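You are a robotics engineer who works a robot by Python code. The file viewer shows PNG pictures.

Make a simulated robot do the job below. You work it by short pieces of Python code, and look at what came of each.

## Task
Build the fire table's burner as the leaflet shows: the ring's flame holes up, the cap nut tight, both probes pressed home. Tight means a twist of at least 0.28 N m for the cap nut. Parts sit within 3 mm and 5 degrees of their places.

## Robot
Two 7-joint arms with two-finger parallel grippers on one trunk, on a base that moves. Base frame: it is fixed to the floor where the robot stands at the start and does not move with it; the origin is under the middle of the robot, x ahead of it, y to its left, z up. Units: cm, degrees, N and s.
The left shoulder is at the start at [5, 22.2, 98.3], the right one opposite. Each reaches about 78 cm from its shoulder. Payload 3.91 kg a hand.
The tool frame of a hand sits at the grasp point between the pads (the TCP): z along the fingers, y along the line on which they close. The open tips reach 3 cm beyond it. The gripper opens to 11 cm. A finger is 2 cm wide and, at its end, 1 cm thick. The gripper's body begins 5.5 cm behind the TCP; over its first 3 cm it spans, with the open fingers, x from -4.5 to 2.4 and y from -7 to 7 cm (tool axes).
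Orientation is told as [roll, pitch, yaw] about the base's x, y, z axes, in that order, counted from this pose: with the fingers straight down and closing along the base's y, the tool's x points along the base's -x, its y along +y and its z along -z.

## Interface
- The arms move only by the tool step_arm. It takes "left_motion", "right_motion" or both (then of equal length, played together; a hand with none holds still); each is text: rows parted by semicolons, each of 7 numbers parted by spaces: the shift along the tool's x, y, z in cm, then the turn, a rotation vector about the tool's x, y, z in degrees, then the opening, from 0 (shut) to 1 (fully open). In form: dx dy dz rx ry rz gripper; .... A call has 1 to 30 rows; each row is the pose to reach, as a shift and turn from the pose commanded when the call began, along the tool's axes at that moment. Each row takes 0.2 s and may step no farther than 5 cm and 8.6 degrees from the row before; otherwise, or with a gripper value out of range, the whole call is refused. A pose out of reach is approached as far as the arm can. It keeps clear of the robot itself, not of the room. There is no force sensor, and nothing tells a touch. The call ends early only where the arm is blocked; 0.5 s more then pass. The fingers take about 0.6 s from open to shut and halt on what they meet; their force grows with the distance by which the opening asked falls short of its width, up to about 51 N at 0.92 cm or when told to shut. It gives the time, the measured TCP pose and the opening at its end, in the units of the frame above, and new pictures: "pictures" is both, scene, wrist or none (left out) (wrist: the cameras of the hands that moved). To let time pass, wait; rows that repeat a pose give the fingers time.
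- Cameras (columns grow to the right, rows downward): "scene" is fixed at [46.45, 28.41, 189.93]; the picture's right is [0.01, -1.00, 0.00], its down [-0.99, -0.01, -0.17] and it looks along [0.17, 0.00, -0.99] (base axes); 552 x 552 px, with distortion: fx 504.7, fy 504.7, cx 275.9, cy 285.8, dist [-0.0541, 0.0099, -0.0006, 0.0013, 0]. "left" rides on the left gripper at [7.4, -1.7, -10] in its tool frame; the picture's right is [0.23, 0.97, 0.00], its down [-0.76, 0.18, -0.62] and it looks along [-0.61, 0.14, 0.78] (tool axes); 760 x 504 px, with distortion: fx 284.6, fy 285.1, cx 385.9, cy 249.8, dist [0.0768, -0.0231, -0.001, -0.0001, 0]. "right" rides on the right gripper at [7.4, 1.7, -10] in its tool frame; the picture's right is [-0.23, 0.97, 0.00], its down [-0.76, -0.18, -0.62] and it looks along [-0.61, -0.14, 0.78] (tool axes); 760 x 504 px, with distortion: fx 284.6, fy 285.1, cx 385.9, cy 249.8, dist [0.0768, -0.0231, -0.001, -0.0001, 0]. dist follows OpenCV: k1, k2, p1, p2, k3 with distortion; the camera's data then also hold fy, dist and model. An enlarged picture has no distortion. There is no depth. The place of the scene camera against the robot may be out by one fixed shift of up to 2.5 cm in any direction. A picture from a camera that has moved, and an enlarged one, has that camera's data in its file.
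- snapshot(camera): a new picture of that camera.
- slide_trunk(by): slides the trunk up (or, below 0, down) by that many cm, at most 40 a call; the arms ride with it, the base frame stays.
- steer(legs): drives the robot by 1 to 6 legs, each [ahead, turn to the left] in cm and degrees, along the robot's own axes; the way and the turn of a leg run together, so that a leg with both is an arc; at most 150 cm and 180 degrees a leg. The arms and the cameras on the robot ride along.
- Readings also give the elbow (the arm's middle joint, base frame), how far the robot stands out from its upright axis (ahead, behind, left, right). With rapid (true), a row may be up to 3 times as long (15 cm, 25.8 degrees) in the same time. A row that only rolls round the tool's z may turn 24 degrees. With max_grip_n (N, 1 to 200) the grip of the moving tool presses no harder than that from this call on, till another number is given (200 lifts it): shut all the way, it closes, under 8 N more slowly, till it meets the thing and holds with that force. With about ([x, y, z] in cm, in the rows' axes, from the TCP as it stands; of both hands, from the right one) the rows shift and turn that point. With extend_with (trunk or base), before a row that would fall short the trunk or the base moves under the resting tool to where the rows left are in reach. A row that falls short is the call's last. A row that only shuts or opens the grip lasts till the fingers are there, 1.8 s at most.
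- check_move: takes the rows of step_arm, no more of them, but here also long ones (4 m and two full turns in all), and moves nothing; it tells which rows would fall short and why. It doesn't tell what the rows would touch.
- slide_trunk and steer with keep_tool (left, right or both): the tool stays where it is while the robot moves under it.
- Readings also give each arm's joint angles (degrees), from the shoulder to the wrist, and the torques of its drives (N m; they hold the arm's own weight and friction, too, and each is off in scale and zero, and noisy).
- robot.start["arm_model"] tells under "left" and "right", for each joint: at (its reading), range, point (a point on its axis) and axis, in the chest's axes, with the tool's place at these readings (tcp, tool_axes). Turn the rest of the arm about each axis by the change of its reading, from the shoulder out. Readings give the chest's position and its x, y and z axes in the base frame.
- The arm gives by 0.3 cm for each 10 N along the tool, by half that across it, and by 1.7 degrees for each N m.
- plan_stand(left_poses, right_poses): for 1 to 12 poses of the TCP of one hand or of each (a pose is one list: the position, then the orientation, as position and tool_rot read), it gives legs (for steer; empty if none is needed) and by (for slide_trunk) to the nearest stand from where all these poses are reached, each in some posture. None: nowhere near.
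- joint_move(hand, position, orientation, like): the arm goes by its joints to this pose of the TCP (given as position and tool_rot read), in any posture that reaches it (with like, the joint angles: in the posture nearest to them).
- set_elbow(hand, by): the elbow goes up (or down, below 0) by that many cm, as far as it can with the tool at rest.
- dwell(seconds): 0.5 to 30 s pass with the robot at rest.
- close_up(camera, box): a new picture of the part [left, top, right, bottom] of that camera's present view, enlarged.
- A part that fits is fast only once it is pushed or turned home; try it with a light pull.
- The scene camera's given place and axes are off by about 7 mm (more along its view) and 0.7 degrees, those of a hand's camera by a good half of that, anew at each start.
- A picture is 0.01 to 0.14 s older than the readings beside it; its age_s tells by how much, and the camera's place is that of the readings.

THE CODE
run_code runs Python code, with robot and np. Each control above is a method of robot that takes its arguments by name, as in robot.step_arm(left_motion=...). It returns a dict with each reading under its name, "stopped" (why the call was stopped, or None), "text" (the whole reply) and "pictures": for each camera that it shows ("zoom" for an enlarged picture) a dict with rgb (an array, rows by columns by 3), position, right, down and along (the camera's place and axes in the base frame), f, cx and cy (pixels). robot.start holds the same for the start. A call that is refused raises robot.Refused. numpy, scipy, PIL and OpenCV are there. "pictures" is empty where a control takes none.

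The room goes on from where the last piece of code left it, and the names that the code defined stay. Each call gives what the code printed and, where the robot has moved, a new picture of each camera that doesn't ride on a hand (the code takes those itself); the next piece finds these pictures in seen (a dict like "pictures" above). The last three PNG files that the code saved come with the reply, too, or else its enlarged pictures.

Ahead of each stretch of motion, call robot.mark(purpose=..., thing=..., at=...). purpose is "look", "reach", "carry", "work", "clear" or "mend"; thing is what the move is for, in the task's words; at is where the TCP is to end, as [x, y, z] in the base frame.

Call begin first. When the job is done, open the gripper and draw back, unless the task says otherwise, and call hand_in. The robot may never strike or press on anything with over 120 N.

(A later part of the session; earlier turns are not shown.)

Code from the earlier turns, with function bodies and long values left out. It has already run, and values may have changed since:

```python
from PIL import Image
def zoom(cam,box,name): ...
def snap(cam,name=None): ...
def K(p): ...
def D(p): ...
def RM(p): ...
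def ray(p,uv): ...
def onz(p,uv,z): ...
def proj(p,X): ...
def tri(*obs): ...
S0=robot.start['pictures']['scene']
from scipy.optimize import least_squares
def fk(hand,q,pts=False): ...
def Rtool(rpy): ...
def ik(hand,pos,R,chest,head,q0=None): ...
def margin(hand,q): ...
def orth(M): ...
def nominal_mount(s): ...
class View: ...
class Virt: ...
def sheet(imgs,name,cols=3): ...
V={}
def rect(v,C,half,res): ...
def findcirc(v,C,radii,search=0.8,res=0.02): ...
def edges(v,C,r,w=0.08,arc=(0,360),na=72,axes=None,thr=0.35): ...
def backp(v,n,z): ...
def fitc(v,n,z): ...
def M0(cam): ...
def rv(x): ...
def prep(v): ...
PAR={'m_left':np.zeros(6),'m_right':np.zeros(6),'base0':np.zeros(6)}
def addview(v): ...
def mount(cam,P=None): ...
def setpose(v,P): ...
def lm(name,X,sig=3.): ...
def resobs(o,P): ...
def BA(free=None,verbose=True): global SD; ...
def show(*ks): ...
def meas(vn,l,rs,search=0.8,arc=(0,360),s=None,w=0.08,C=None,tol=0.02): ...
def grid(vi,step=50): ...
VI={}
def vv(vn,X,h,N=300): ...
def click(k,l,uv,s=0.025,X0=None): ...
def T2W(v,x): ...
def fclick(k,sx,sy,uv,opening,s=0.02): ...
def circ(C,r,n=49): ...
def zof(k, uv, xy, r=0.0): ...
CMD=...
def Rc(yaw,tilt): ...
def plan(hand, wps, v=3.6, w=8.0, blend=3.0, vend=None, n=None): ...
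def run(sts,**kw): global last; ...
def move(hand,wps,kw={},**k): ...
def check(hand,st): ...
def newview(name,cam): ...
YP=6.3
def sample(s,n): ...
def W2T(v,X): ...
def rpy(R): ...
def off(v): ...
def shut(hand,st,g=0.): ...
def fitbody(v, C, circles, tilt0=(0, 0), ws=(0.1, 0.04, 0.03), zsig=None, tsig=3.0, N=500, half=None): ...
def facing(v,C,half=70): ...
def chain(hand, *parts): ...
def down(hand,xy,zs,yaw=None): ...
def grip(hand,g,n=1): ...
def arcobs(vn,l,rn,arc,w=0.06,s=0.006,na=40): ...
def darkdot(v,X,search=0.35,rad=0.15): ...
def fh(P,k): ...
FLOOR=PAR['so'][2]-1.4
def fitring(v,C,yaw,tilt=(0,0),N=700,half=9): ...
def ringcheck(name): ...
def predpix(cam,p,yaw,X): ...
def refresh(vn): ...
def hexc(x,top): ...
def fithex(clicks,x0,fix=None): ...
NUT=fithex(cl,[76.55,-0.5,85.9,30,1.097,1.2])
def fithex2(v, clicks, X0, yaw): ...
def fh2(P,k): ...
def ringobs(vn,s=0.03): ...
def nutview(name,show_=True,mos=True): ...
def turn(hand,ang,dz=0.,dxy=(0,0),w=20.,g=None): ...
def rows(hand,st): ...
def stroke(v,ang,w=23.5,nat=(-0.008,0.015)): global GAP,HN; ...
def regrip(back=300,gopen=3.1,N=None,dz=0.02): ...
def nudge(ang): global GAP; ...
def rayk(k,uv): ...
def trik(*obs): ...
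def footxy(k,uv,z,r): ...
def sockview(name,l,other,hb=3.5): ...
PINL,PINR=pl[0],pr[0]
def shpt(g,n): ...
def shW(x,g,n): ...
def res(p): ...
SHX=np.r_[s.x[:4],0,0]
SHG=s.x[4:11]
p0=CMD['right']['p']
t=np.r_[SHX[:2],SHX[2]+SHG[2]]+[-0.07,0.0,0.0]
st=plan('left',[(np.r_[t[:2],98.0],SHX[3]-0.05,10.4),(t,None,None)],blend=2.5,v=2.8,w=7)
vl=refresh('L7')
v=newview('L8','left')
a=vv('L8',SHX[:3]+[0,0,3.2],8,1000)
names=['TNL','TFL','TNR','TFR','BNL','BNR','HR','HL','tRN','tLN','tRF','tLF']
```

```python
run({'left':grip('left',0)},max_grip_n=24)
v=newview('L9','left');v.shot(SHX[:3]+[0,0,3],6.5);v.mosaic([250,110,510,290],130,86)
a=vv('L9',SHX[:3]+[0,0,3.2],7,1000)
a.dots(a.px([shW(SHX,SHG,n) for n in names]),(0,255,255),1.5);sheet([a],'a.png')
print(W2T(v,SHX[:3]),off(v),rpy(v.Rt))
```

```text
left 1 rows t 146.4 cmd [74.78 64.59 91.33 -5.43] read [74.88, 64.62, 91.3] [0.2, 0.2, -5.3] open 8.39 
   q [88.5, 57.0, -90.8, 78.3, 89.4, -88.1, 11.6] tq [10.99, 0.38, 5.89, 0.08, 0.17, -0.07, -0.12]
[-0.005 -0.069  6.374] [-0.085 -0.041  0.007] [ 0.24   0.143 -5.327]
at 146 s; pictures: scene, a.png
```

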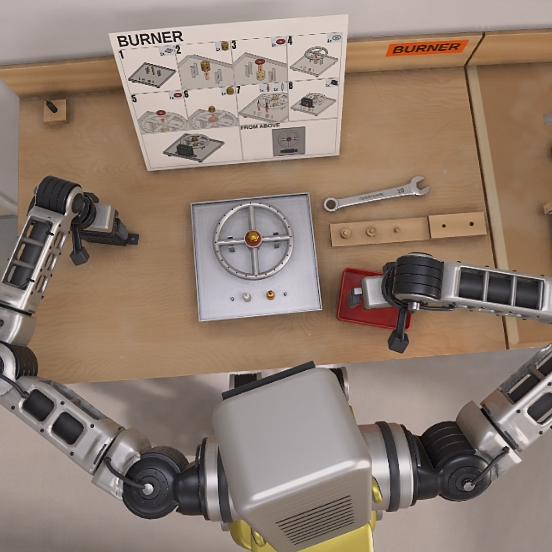

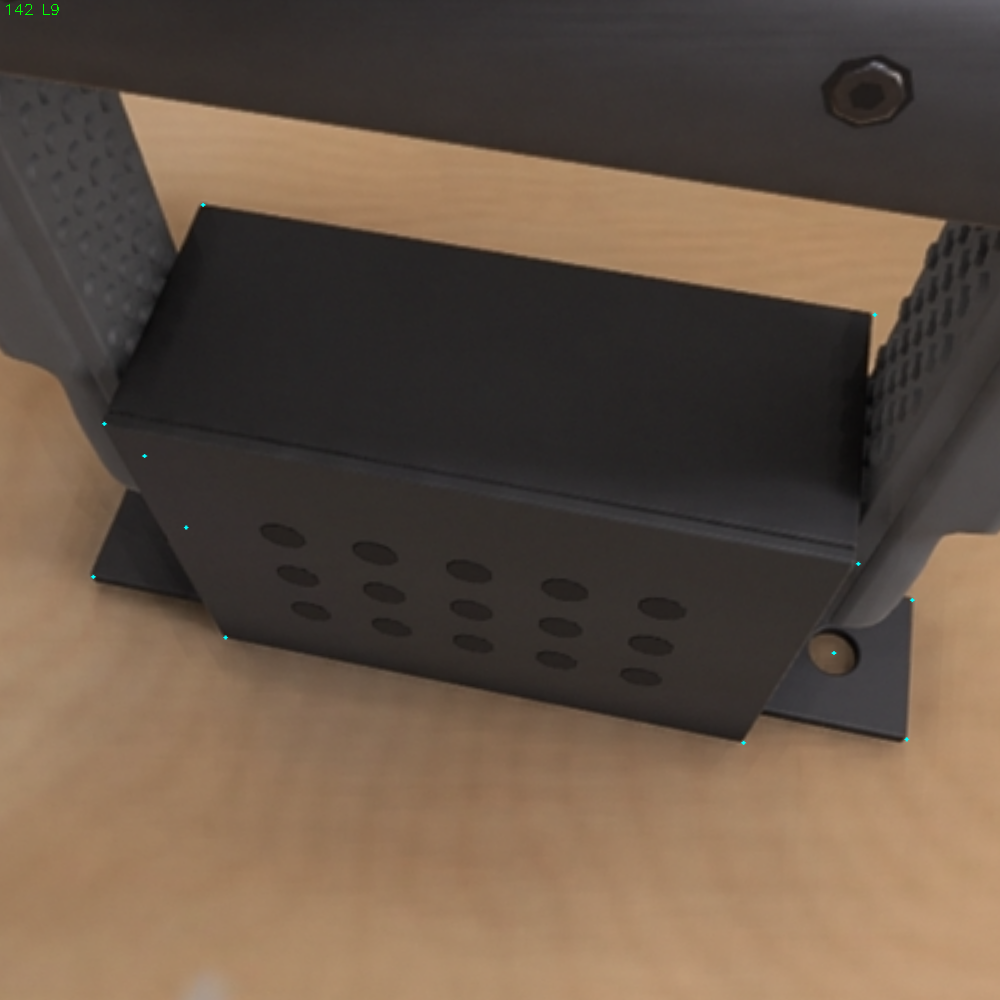

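```python
HS=np.array([-0.005,-0.06,6.38]);PM=(PINL+PINR)/2;ys=6.2+0.05-0.08
robot.mark(purpose="carry",thing="black probe shield over the probes, onto its pins",at=[61.88,31.88,93.7])
t=PM+[0,0,0.55]-Rtool([0,0,ys])@HS+[-0.05,0,0.0];p0=CMD['left']['p']
a=plan('left',[(np.r_[p0[:2],102.5],None,None),(np.r_[t[:2],103],ys,None),(np.r_[t[:2],100.4],None,None)],blend=6,v=3.0)
st=np.vstack([a,[np.r_[t[:2],z,a[-1,3:]] for z in (99.7,98.6,97.5,96.6,96.05,t[2])]])
print(np.round(st[:,:4],2));check('left',st)
```

```text
[[ 74.78  64.59  92.27  -5.43]
 [ 74.78  64.59  94.38  -5.43]
 [ 74.78  64.57  97.32  -5.42]
 [ 74.51  63.91 100.13  -5.19]
 [ 73.71  61.88 102.01  -4.47]
 [ 72.65  59.22 102.57  -3.53]
 [ 71.57  56.49 102.62  -2.56]
 [ 70.49  53.77 102.67  -1.59]
 [ 69.41  51.04 102.71  -0.62]
 [ 68.33  48.31 102.75   0.35]
 [ 67.25  45.58 102.79   1.31]
 [ 66.17  42.85 102.83   2.28]
 [ 65.08  40.13 102.87   3.25]
 [ 64.    37.4  102.92   4.22]
 [ 62.92  34.67 102.84   5.19]
 [ 62.01  32.37 102.33   6.  ]
 [ 61.82  31.9  100.99   6.17]
 [ 61.82  31.9  100.4    6.17]
 [ 61.82  31.9   99.7    6.17]
 [ 61.82  31.9   98.6    6.17]
 [ 61.82  31.9   97.5    6.17]
 [ 61.82  31.9   96.6    6.17]
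 [ 61.82  31.9   96.05   6.17]
 [ 61.82  31.9   95.83   6.17]]
every row is in reach
at 146 s; pictures: scene
```

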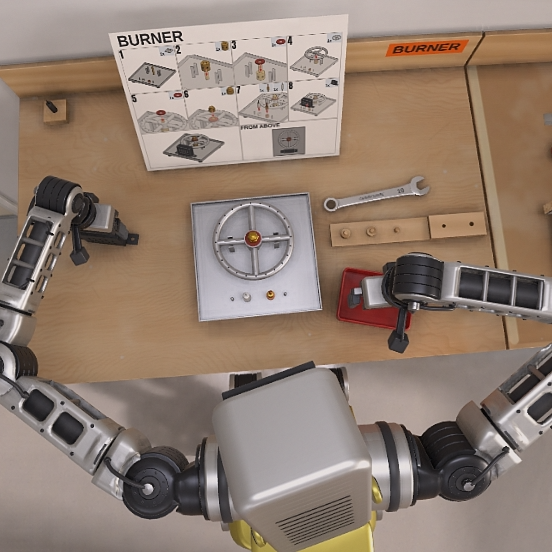

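```python
run({'left':st})
v=newview('L10','left');Image.fromarray(v.base['rgb']).save('l.png')
v.shot(PM+[0,0,3],7);v.shot(PINL,1.8);v.shot(PINR,1.8);v.shot(PAR['pNL'],1.2);v.shot(PAR['pNR'],1.2)
vr=newview('R45','right');vr.shot(PINR,1.8);vr.shot(PM+[0,0,2],6);vr.shot(PAR['pNR'],1.2)
ims=[vv('L10',PINL,1.8,600),vv('L10',PINR,1.8,600),vv('R45',PINR,1.8,600),vv('L10',PM+[0,0,3],7,600)]
for l in('pNL','pNR'):
    vi=vv('L10',PAR[l],1.,600);vi.dots(vi.px(PAR[l]),r=1.5);ims.append(vi)
for vi,P in zip(ims[:3],(PINL,PINR,PINR)):
    vi.dots(vi.px(circ(np.r_[P[:2],FLOOR],.3,12)),(0,255,255));vi.dots(vi.px(P),(0,255,255))
sheet(ims,'a.png',3)
```

```text
left 24 rows t 151.5 cmd [61.82 31.9  95.83  6.17] read [61.89, 31.89, 95.83] [-0.1, -0.2, 6.0] open 8.39 
   q [95.7, 28.6, -90.1, 116.6, 95.6, -90.0, 89.6] tq [10.85, 0.24, 5.98, -0.48, 0.0, 0.12, -0.04]
at 151 s; pictures: scene, l.png, a.png
```

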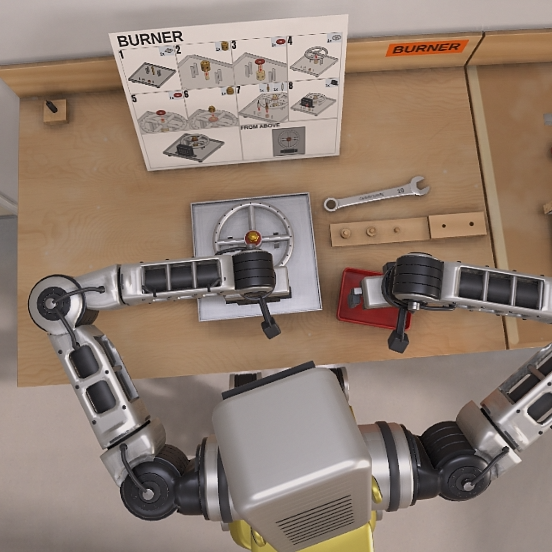

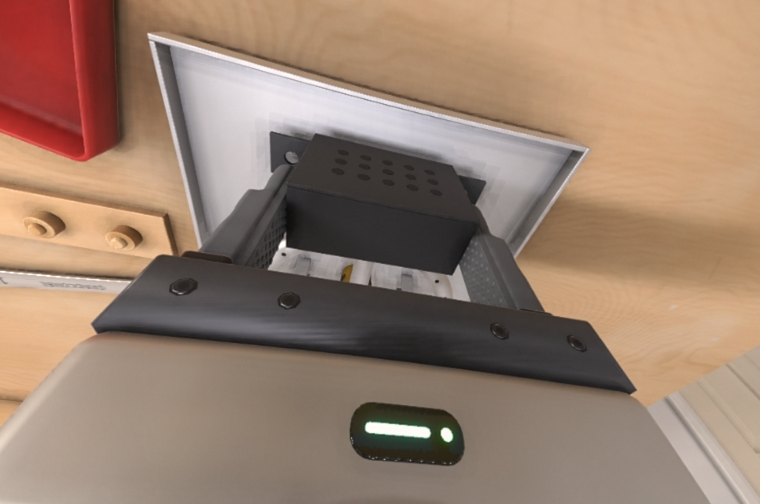

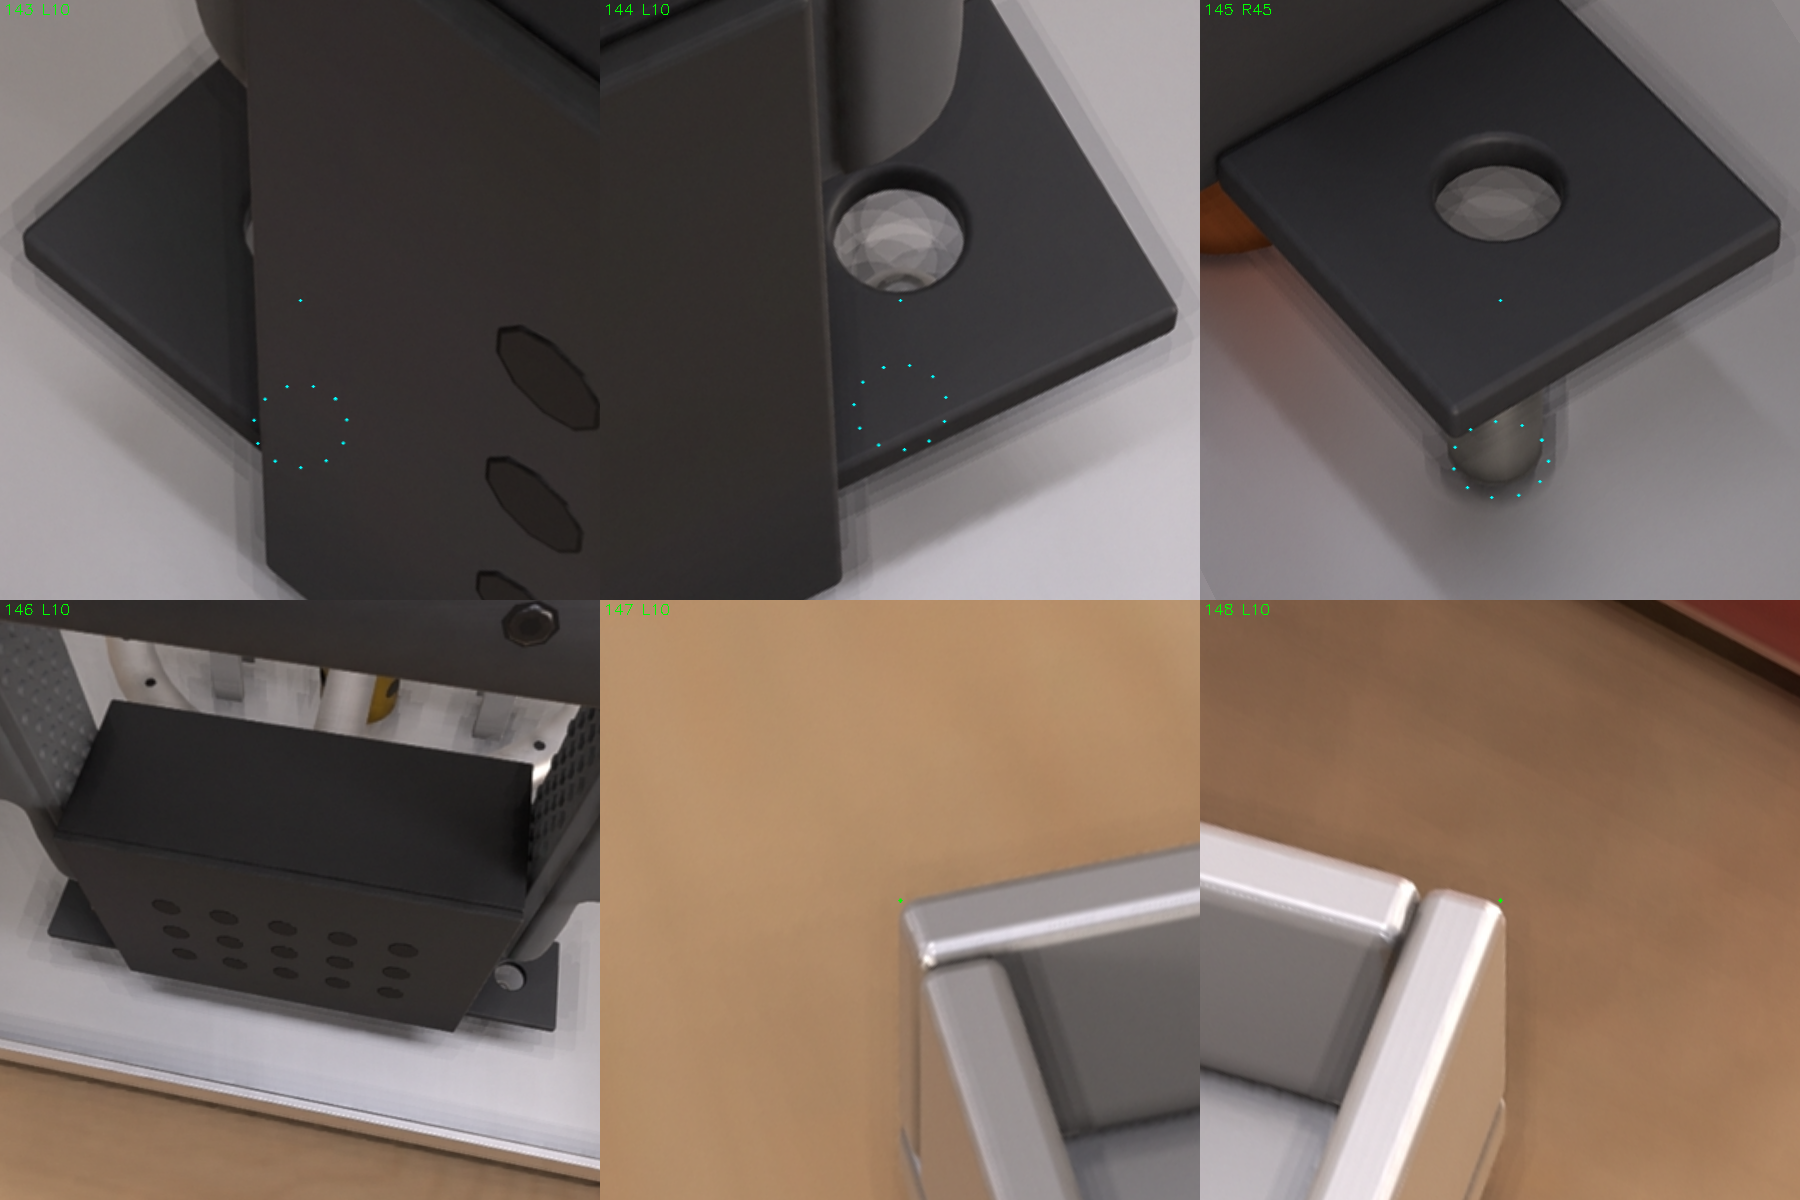

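```python
click(147,'pNL',(903,902),.015);click(148,'pNR',(1503,901),.015);BA({'v_L10'},False);v=V['L10']
cs=[(143,'tLN',(22,236)),(143,'BNL',(266,566)),(144,'tRN',(1178,311)),(144,'BNR',(842,583)),(144,'HR',(898,229)),(146,'TFL',(113,700)),(146,'TFR',(533,764))]
X0=T2W(v,HS);x0=np.r_[X0,rpy(v.Rt)[2]-0.05,rpy(v.Rt)[:2]-[.24,.14]]
def res(x):
    out=[]
    for k,n,u in cs: out+=list((VI[k].px(shW(x,SHG,n))[0]-np.array(u)%600)/(4 if k<146 else 1.5))
    return np.r_[out,(x[2]-x0[2])/0.03,(x[4:]-x0[4:])/0.3]
s=least_squares(res,x0);print(x0,s.x,np.abs(s.fun).max());x=s.x
eL=shW(x,SHG,'HL')-PINL;eR=shW(x,SHG,'HR')-PINR;print(eL,eR,off(v))
```

```text
[61.939 31.815 89.446  5.92  -0.311 -0.304] [61.941 31.839 89.46   6.023 -0.215 -0.282] 1.235308064591834
[0.081 0.003 0.723] [0.053 0.003 0.789] [-0.087  0.017  0.008]
at 151 s; pictures: none, as the robot has not moved
```

```python
p0=CMD['left']['p'];xy=p0[:2]+[-0.055,0.0];dz=x[2]-FLOOR;print(dz)
run({'left':down('left',xy,p0[2]-np.array([0.25,0.55,0.85,1.25,1.7,2.0,dz+0.04,dz+0.04]),yaw=CMD['left']['yaw']+0.13)})
v=newview('L11','left');v.shot(PM+[0,0,1],7);v.shot(PINL-[0,0,1],1.8);v.shot(PINR-[0,0,1],1.8)
vr=newview('R46','right');vr.shot(PINR-[0,0,1],2.2)
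ims=[vv('L11',PINL-[0,0,1],2,600),vv('L11',PINR-[0,0,1],2,600),vv('R46',PINR-[0,0,1],2.2,600)]
xf=np.r_[PM[:2],FLOOR,6.2,0,0]
for vi in ims: vi.dots(vi.px([shW(xf,SHG,n) for n in names]),(0,255,255),1.5)
sheet(ims,'a.png',3);print(off(v),T2W(v,HS)-np.r_[PM[:2],FLOOR])
```

```text
2.149226578048271
left 8 rows t 153.1 cmd [61.77 31.9  93.64  6.3 ] read [61.78, 31.88, 93.65] [0.2, 0.0, 6.0] open 8.39 
   q [93.4, 28.5, -92.0, 116.9, 92.4, -88.4, 89.9] tq [10.79, -0.41, 5.48, -0.03, -0.01, 0.08, 0.0]
[-0.015 -0.057  0.011] [-0.089  0.084 -0.057]
at 153 s; pictures: scene, a.png
```

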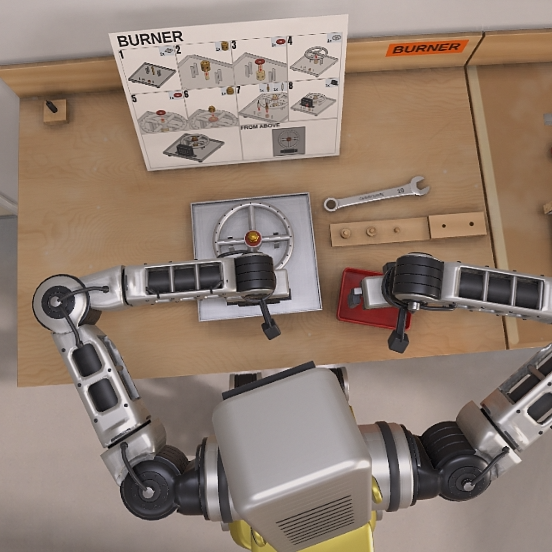

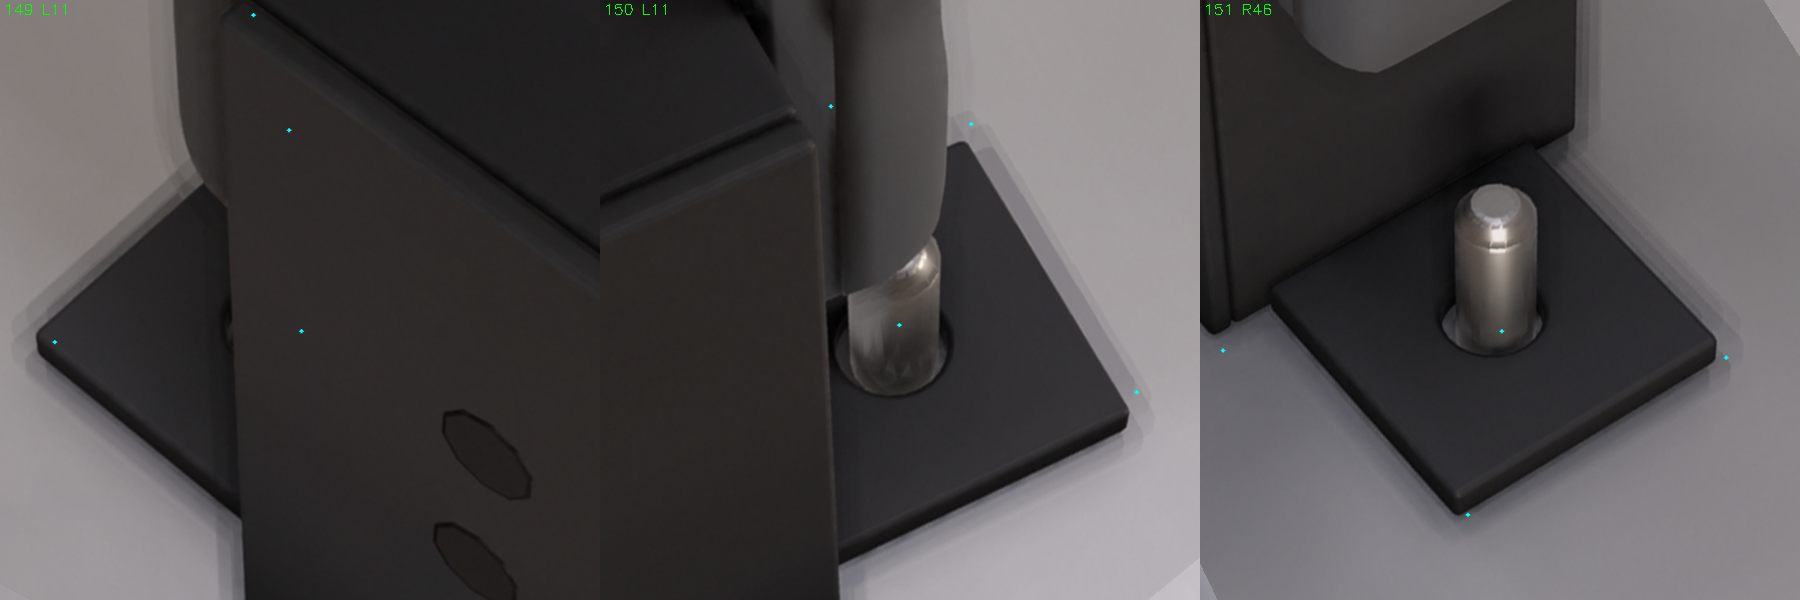

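```python
robot.mark(purpose="clear",thing="black probe shield",at=[60,55,104])
run({'left':grip('left',11)})
p0=CMD['left']['p']
move('left',[(np.r_[p0[:2],103],None,None),([60,55,104],None,None)],blend=4)
vl=newview('L12','left');Image.fromarray(vl.base['rgb']).save('l.png');vl.shot(PINL-[0,0,1],2.2);vl.shot(PM+[0,0,1],7)
vr=newview('R47','right');vr.shot(PINR-[0,0,1],2.2);vr.shot(PM+[0,0,1],7)
Sv=refresh('S');Sv.mosaic([180,180,335,335],90,90);Sv.shot([70.5,32.8,89],15)
sheet([vv('S',[70.5,32.8,89],16,700),vv('R47',PM+[0,0,1],7.5,700),vv('L12',PINL-[0,0,1],2.5,700),vv('R47',PINR-[0,0,1],2.5,700)],'a.png',2)
```

```text
left 1 rows t 153.7 cmd [61.77 31.9  93.64  6.3 ] read [61.78, 31.88, 93.65] [0.2, 0.0, 6.4] open 11.0 
   q [93.4, 28.5, -92.1, 116.8, 92.5, -88.5, 90.4] tq [9.85, -0.06, 5.77, 0.24, 0.02, 0.18, -0.07]
left 12 rows t 156.5 cmd [ 60.   55.  104.    6.3] read [60.01, 55.01, 103.98] [0.1, 0.0, 6.3] open 11.0 
   q [100.4, 70.9, -79.6, 120.7, 103.6, -105.6, 54.1] tq [7.22, -1.78, 5.11, -1.1, -0.05, 0.0, -0.03]
at 157 s; pictures: scene, l.png, a.png
```

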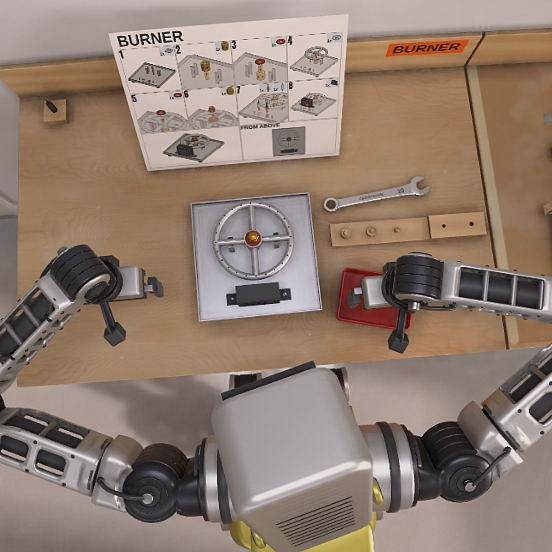

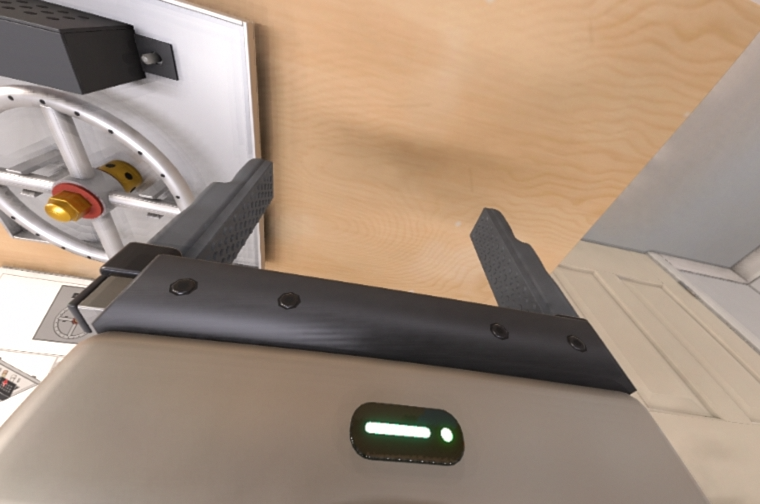

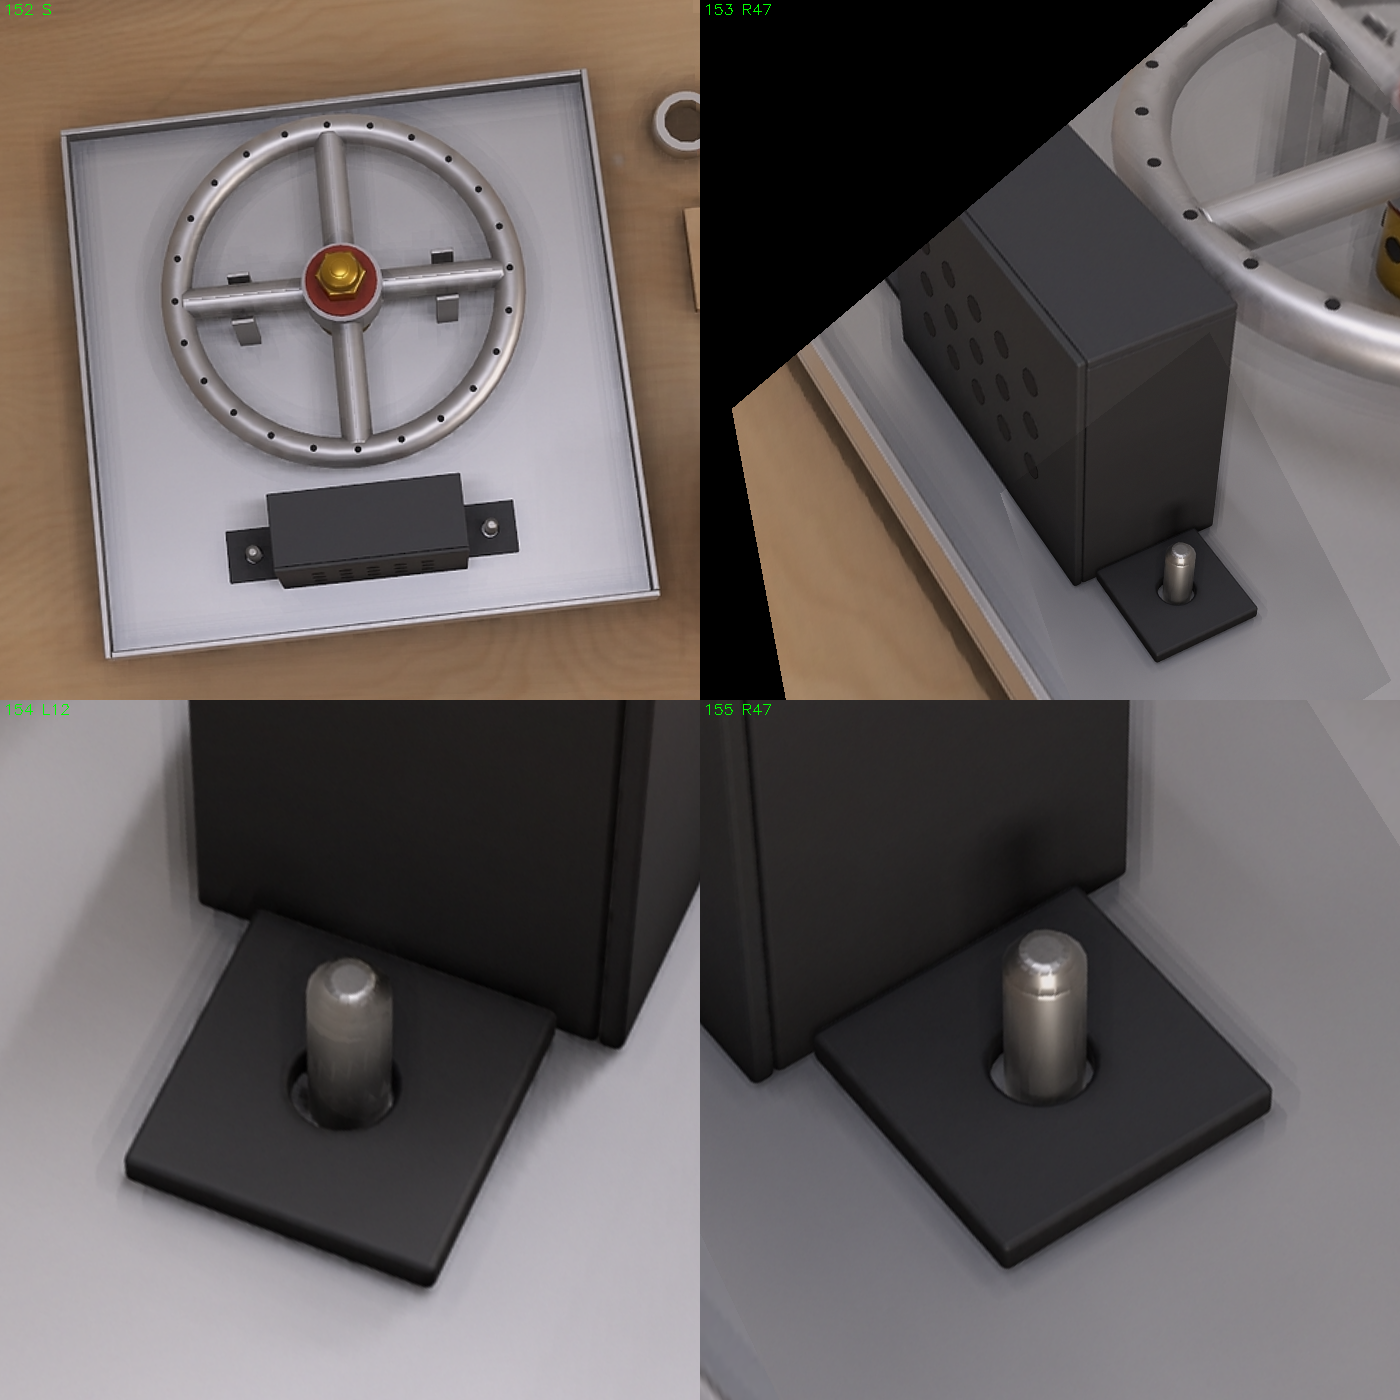

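```python
Sv.shot(PAR['stud'],3);a=vv('S',PAR['stud'],2.2,600);xx=np.r_[PAR['stud'][:2],PAR['w2b'][2]-0.02,-207.3,NUT[4:]];a.dots(a.px(hexc(xx,1)),(0,255,255),2)
Q=[];A=[]
for k in range(24):
    X=fh2(PAR,k);n=darkdot(Sv,X)
    if n is not None: P_=backp(Sv,n[None],X[2])[0];Q.append(P_);d=P_-PAR['hub2'];A.append((np.degrees(np.arctan2(d[1],d[0]))-15*k+180)%360-180)
print(len(Q),'ring centre - stud',np.mean(Q,0)[:2]-PAR['stud'][:2],'ring yaw',np.median(A),'pan yaw 6.2')
vl.shot(PAR['stud']-[0,0,2],4);b=vv('L12',PAR['stud']-[0,0,2.3],4.5,600)
sheet([a,b,S0['rgb'],Sv.base['rgb']],'a.png',2)
```

```text
24 ring centre - stud [ 0.001 -0.001] ring yaw 5.388097391203075 pan yaw 6.2
at 157 s; pictures: a.png
```

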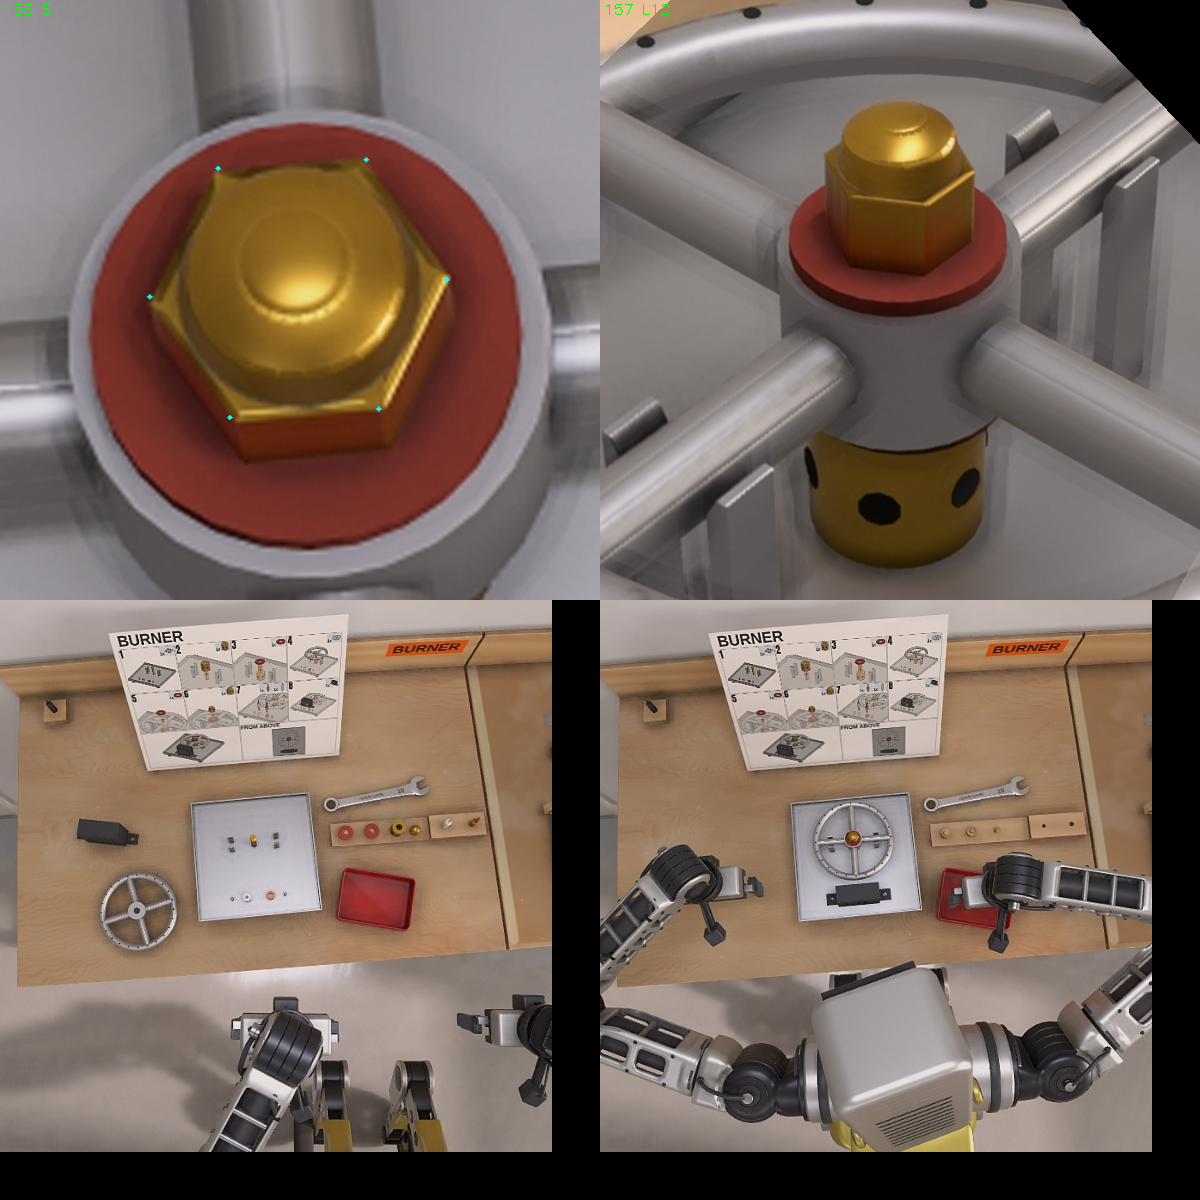

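Request:
hand_in()

```text
Handed in.
```

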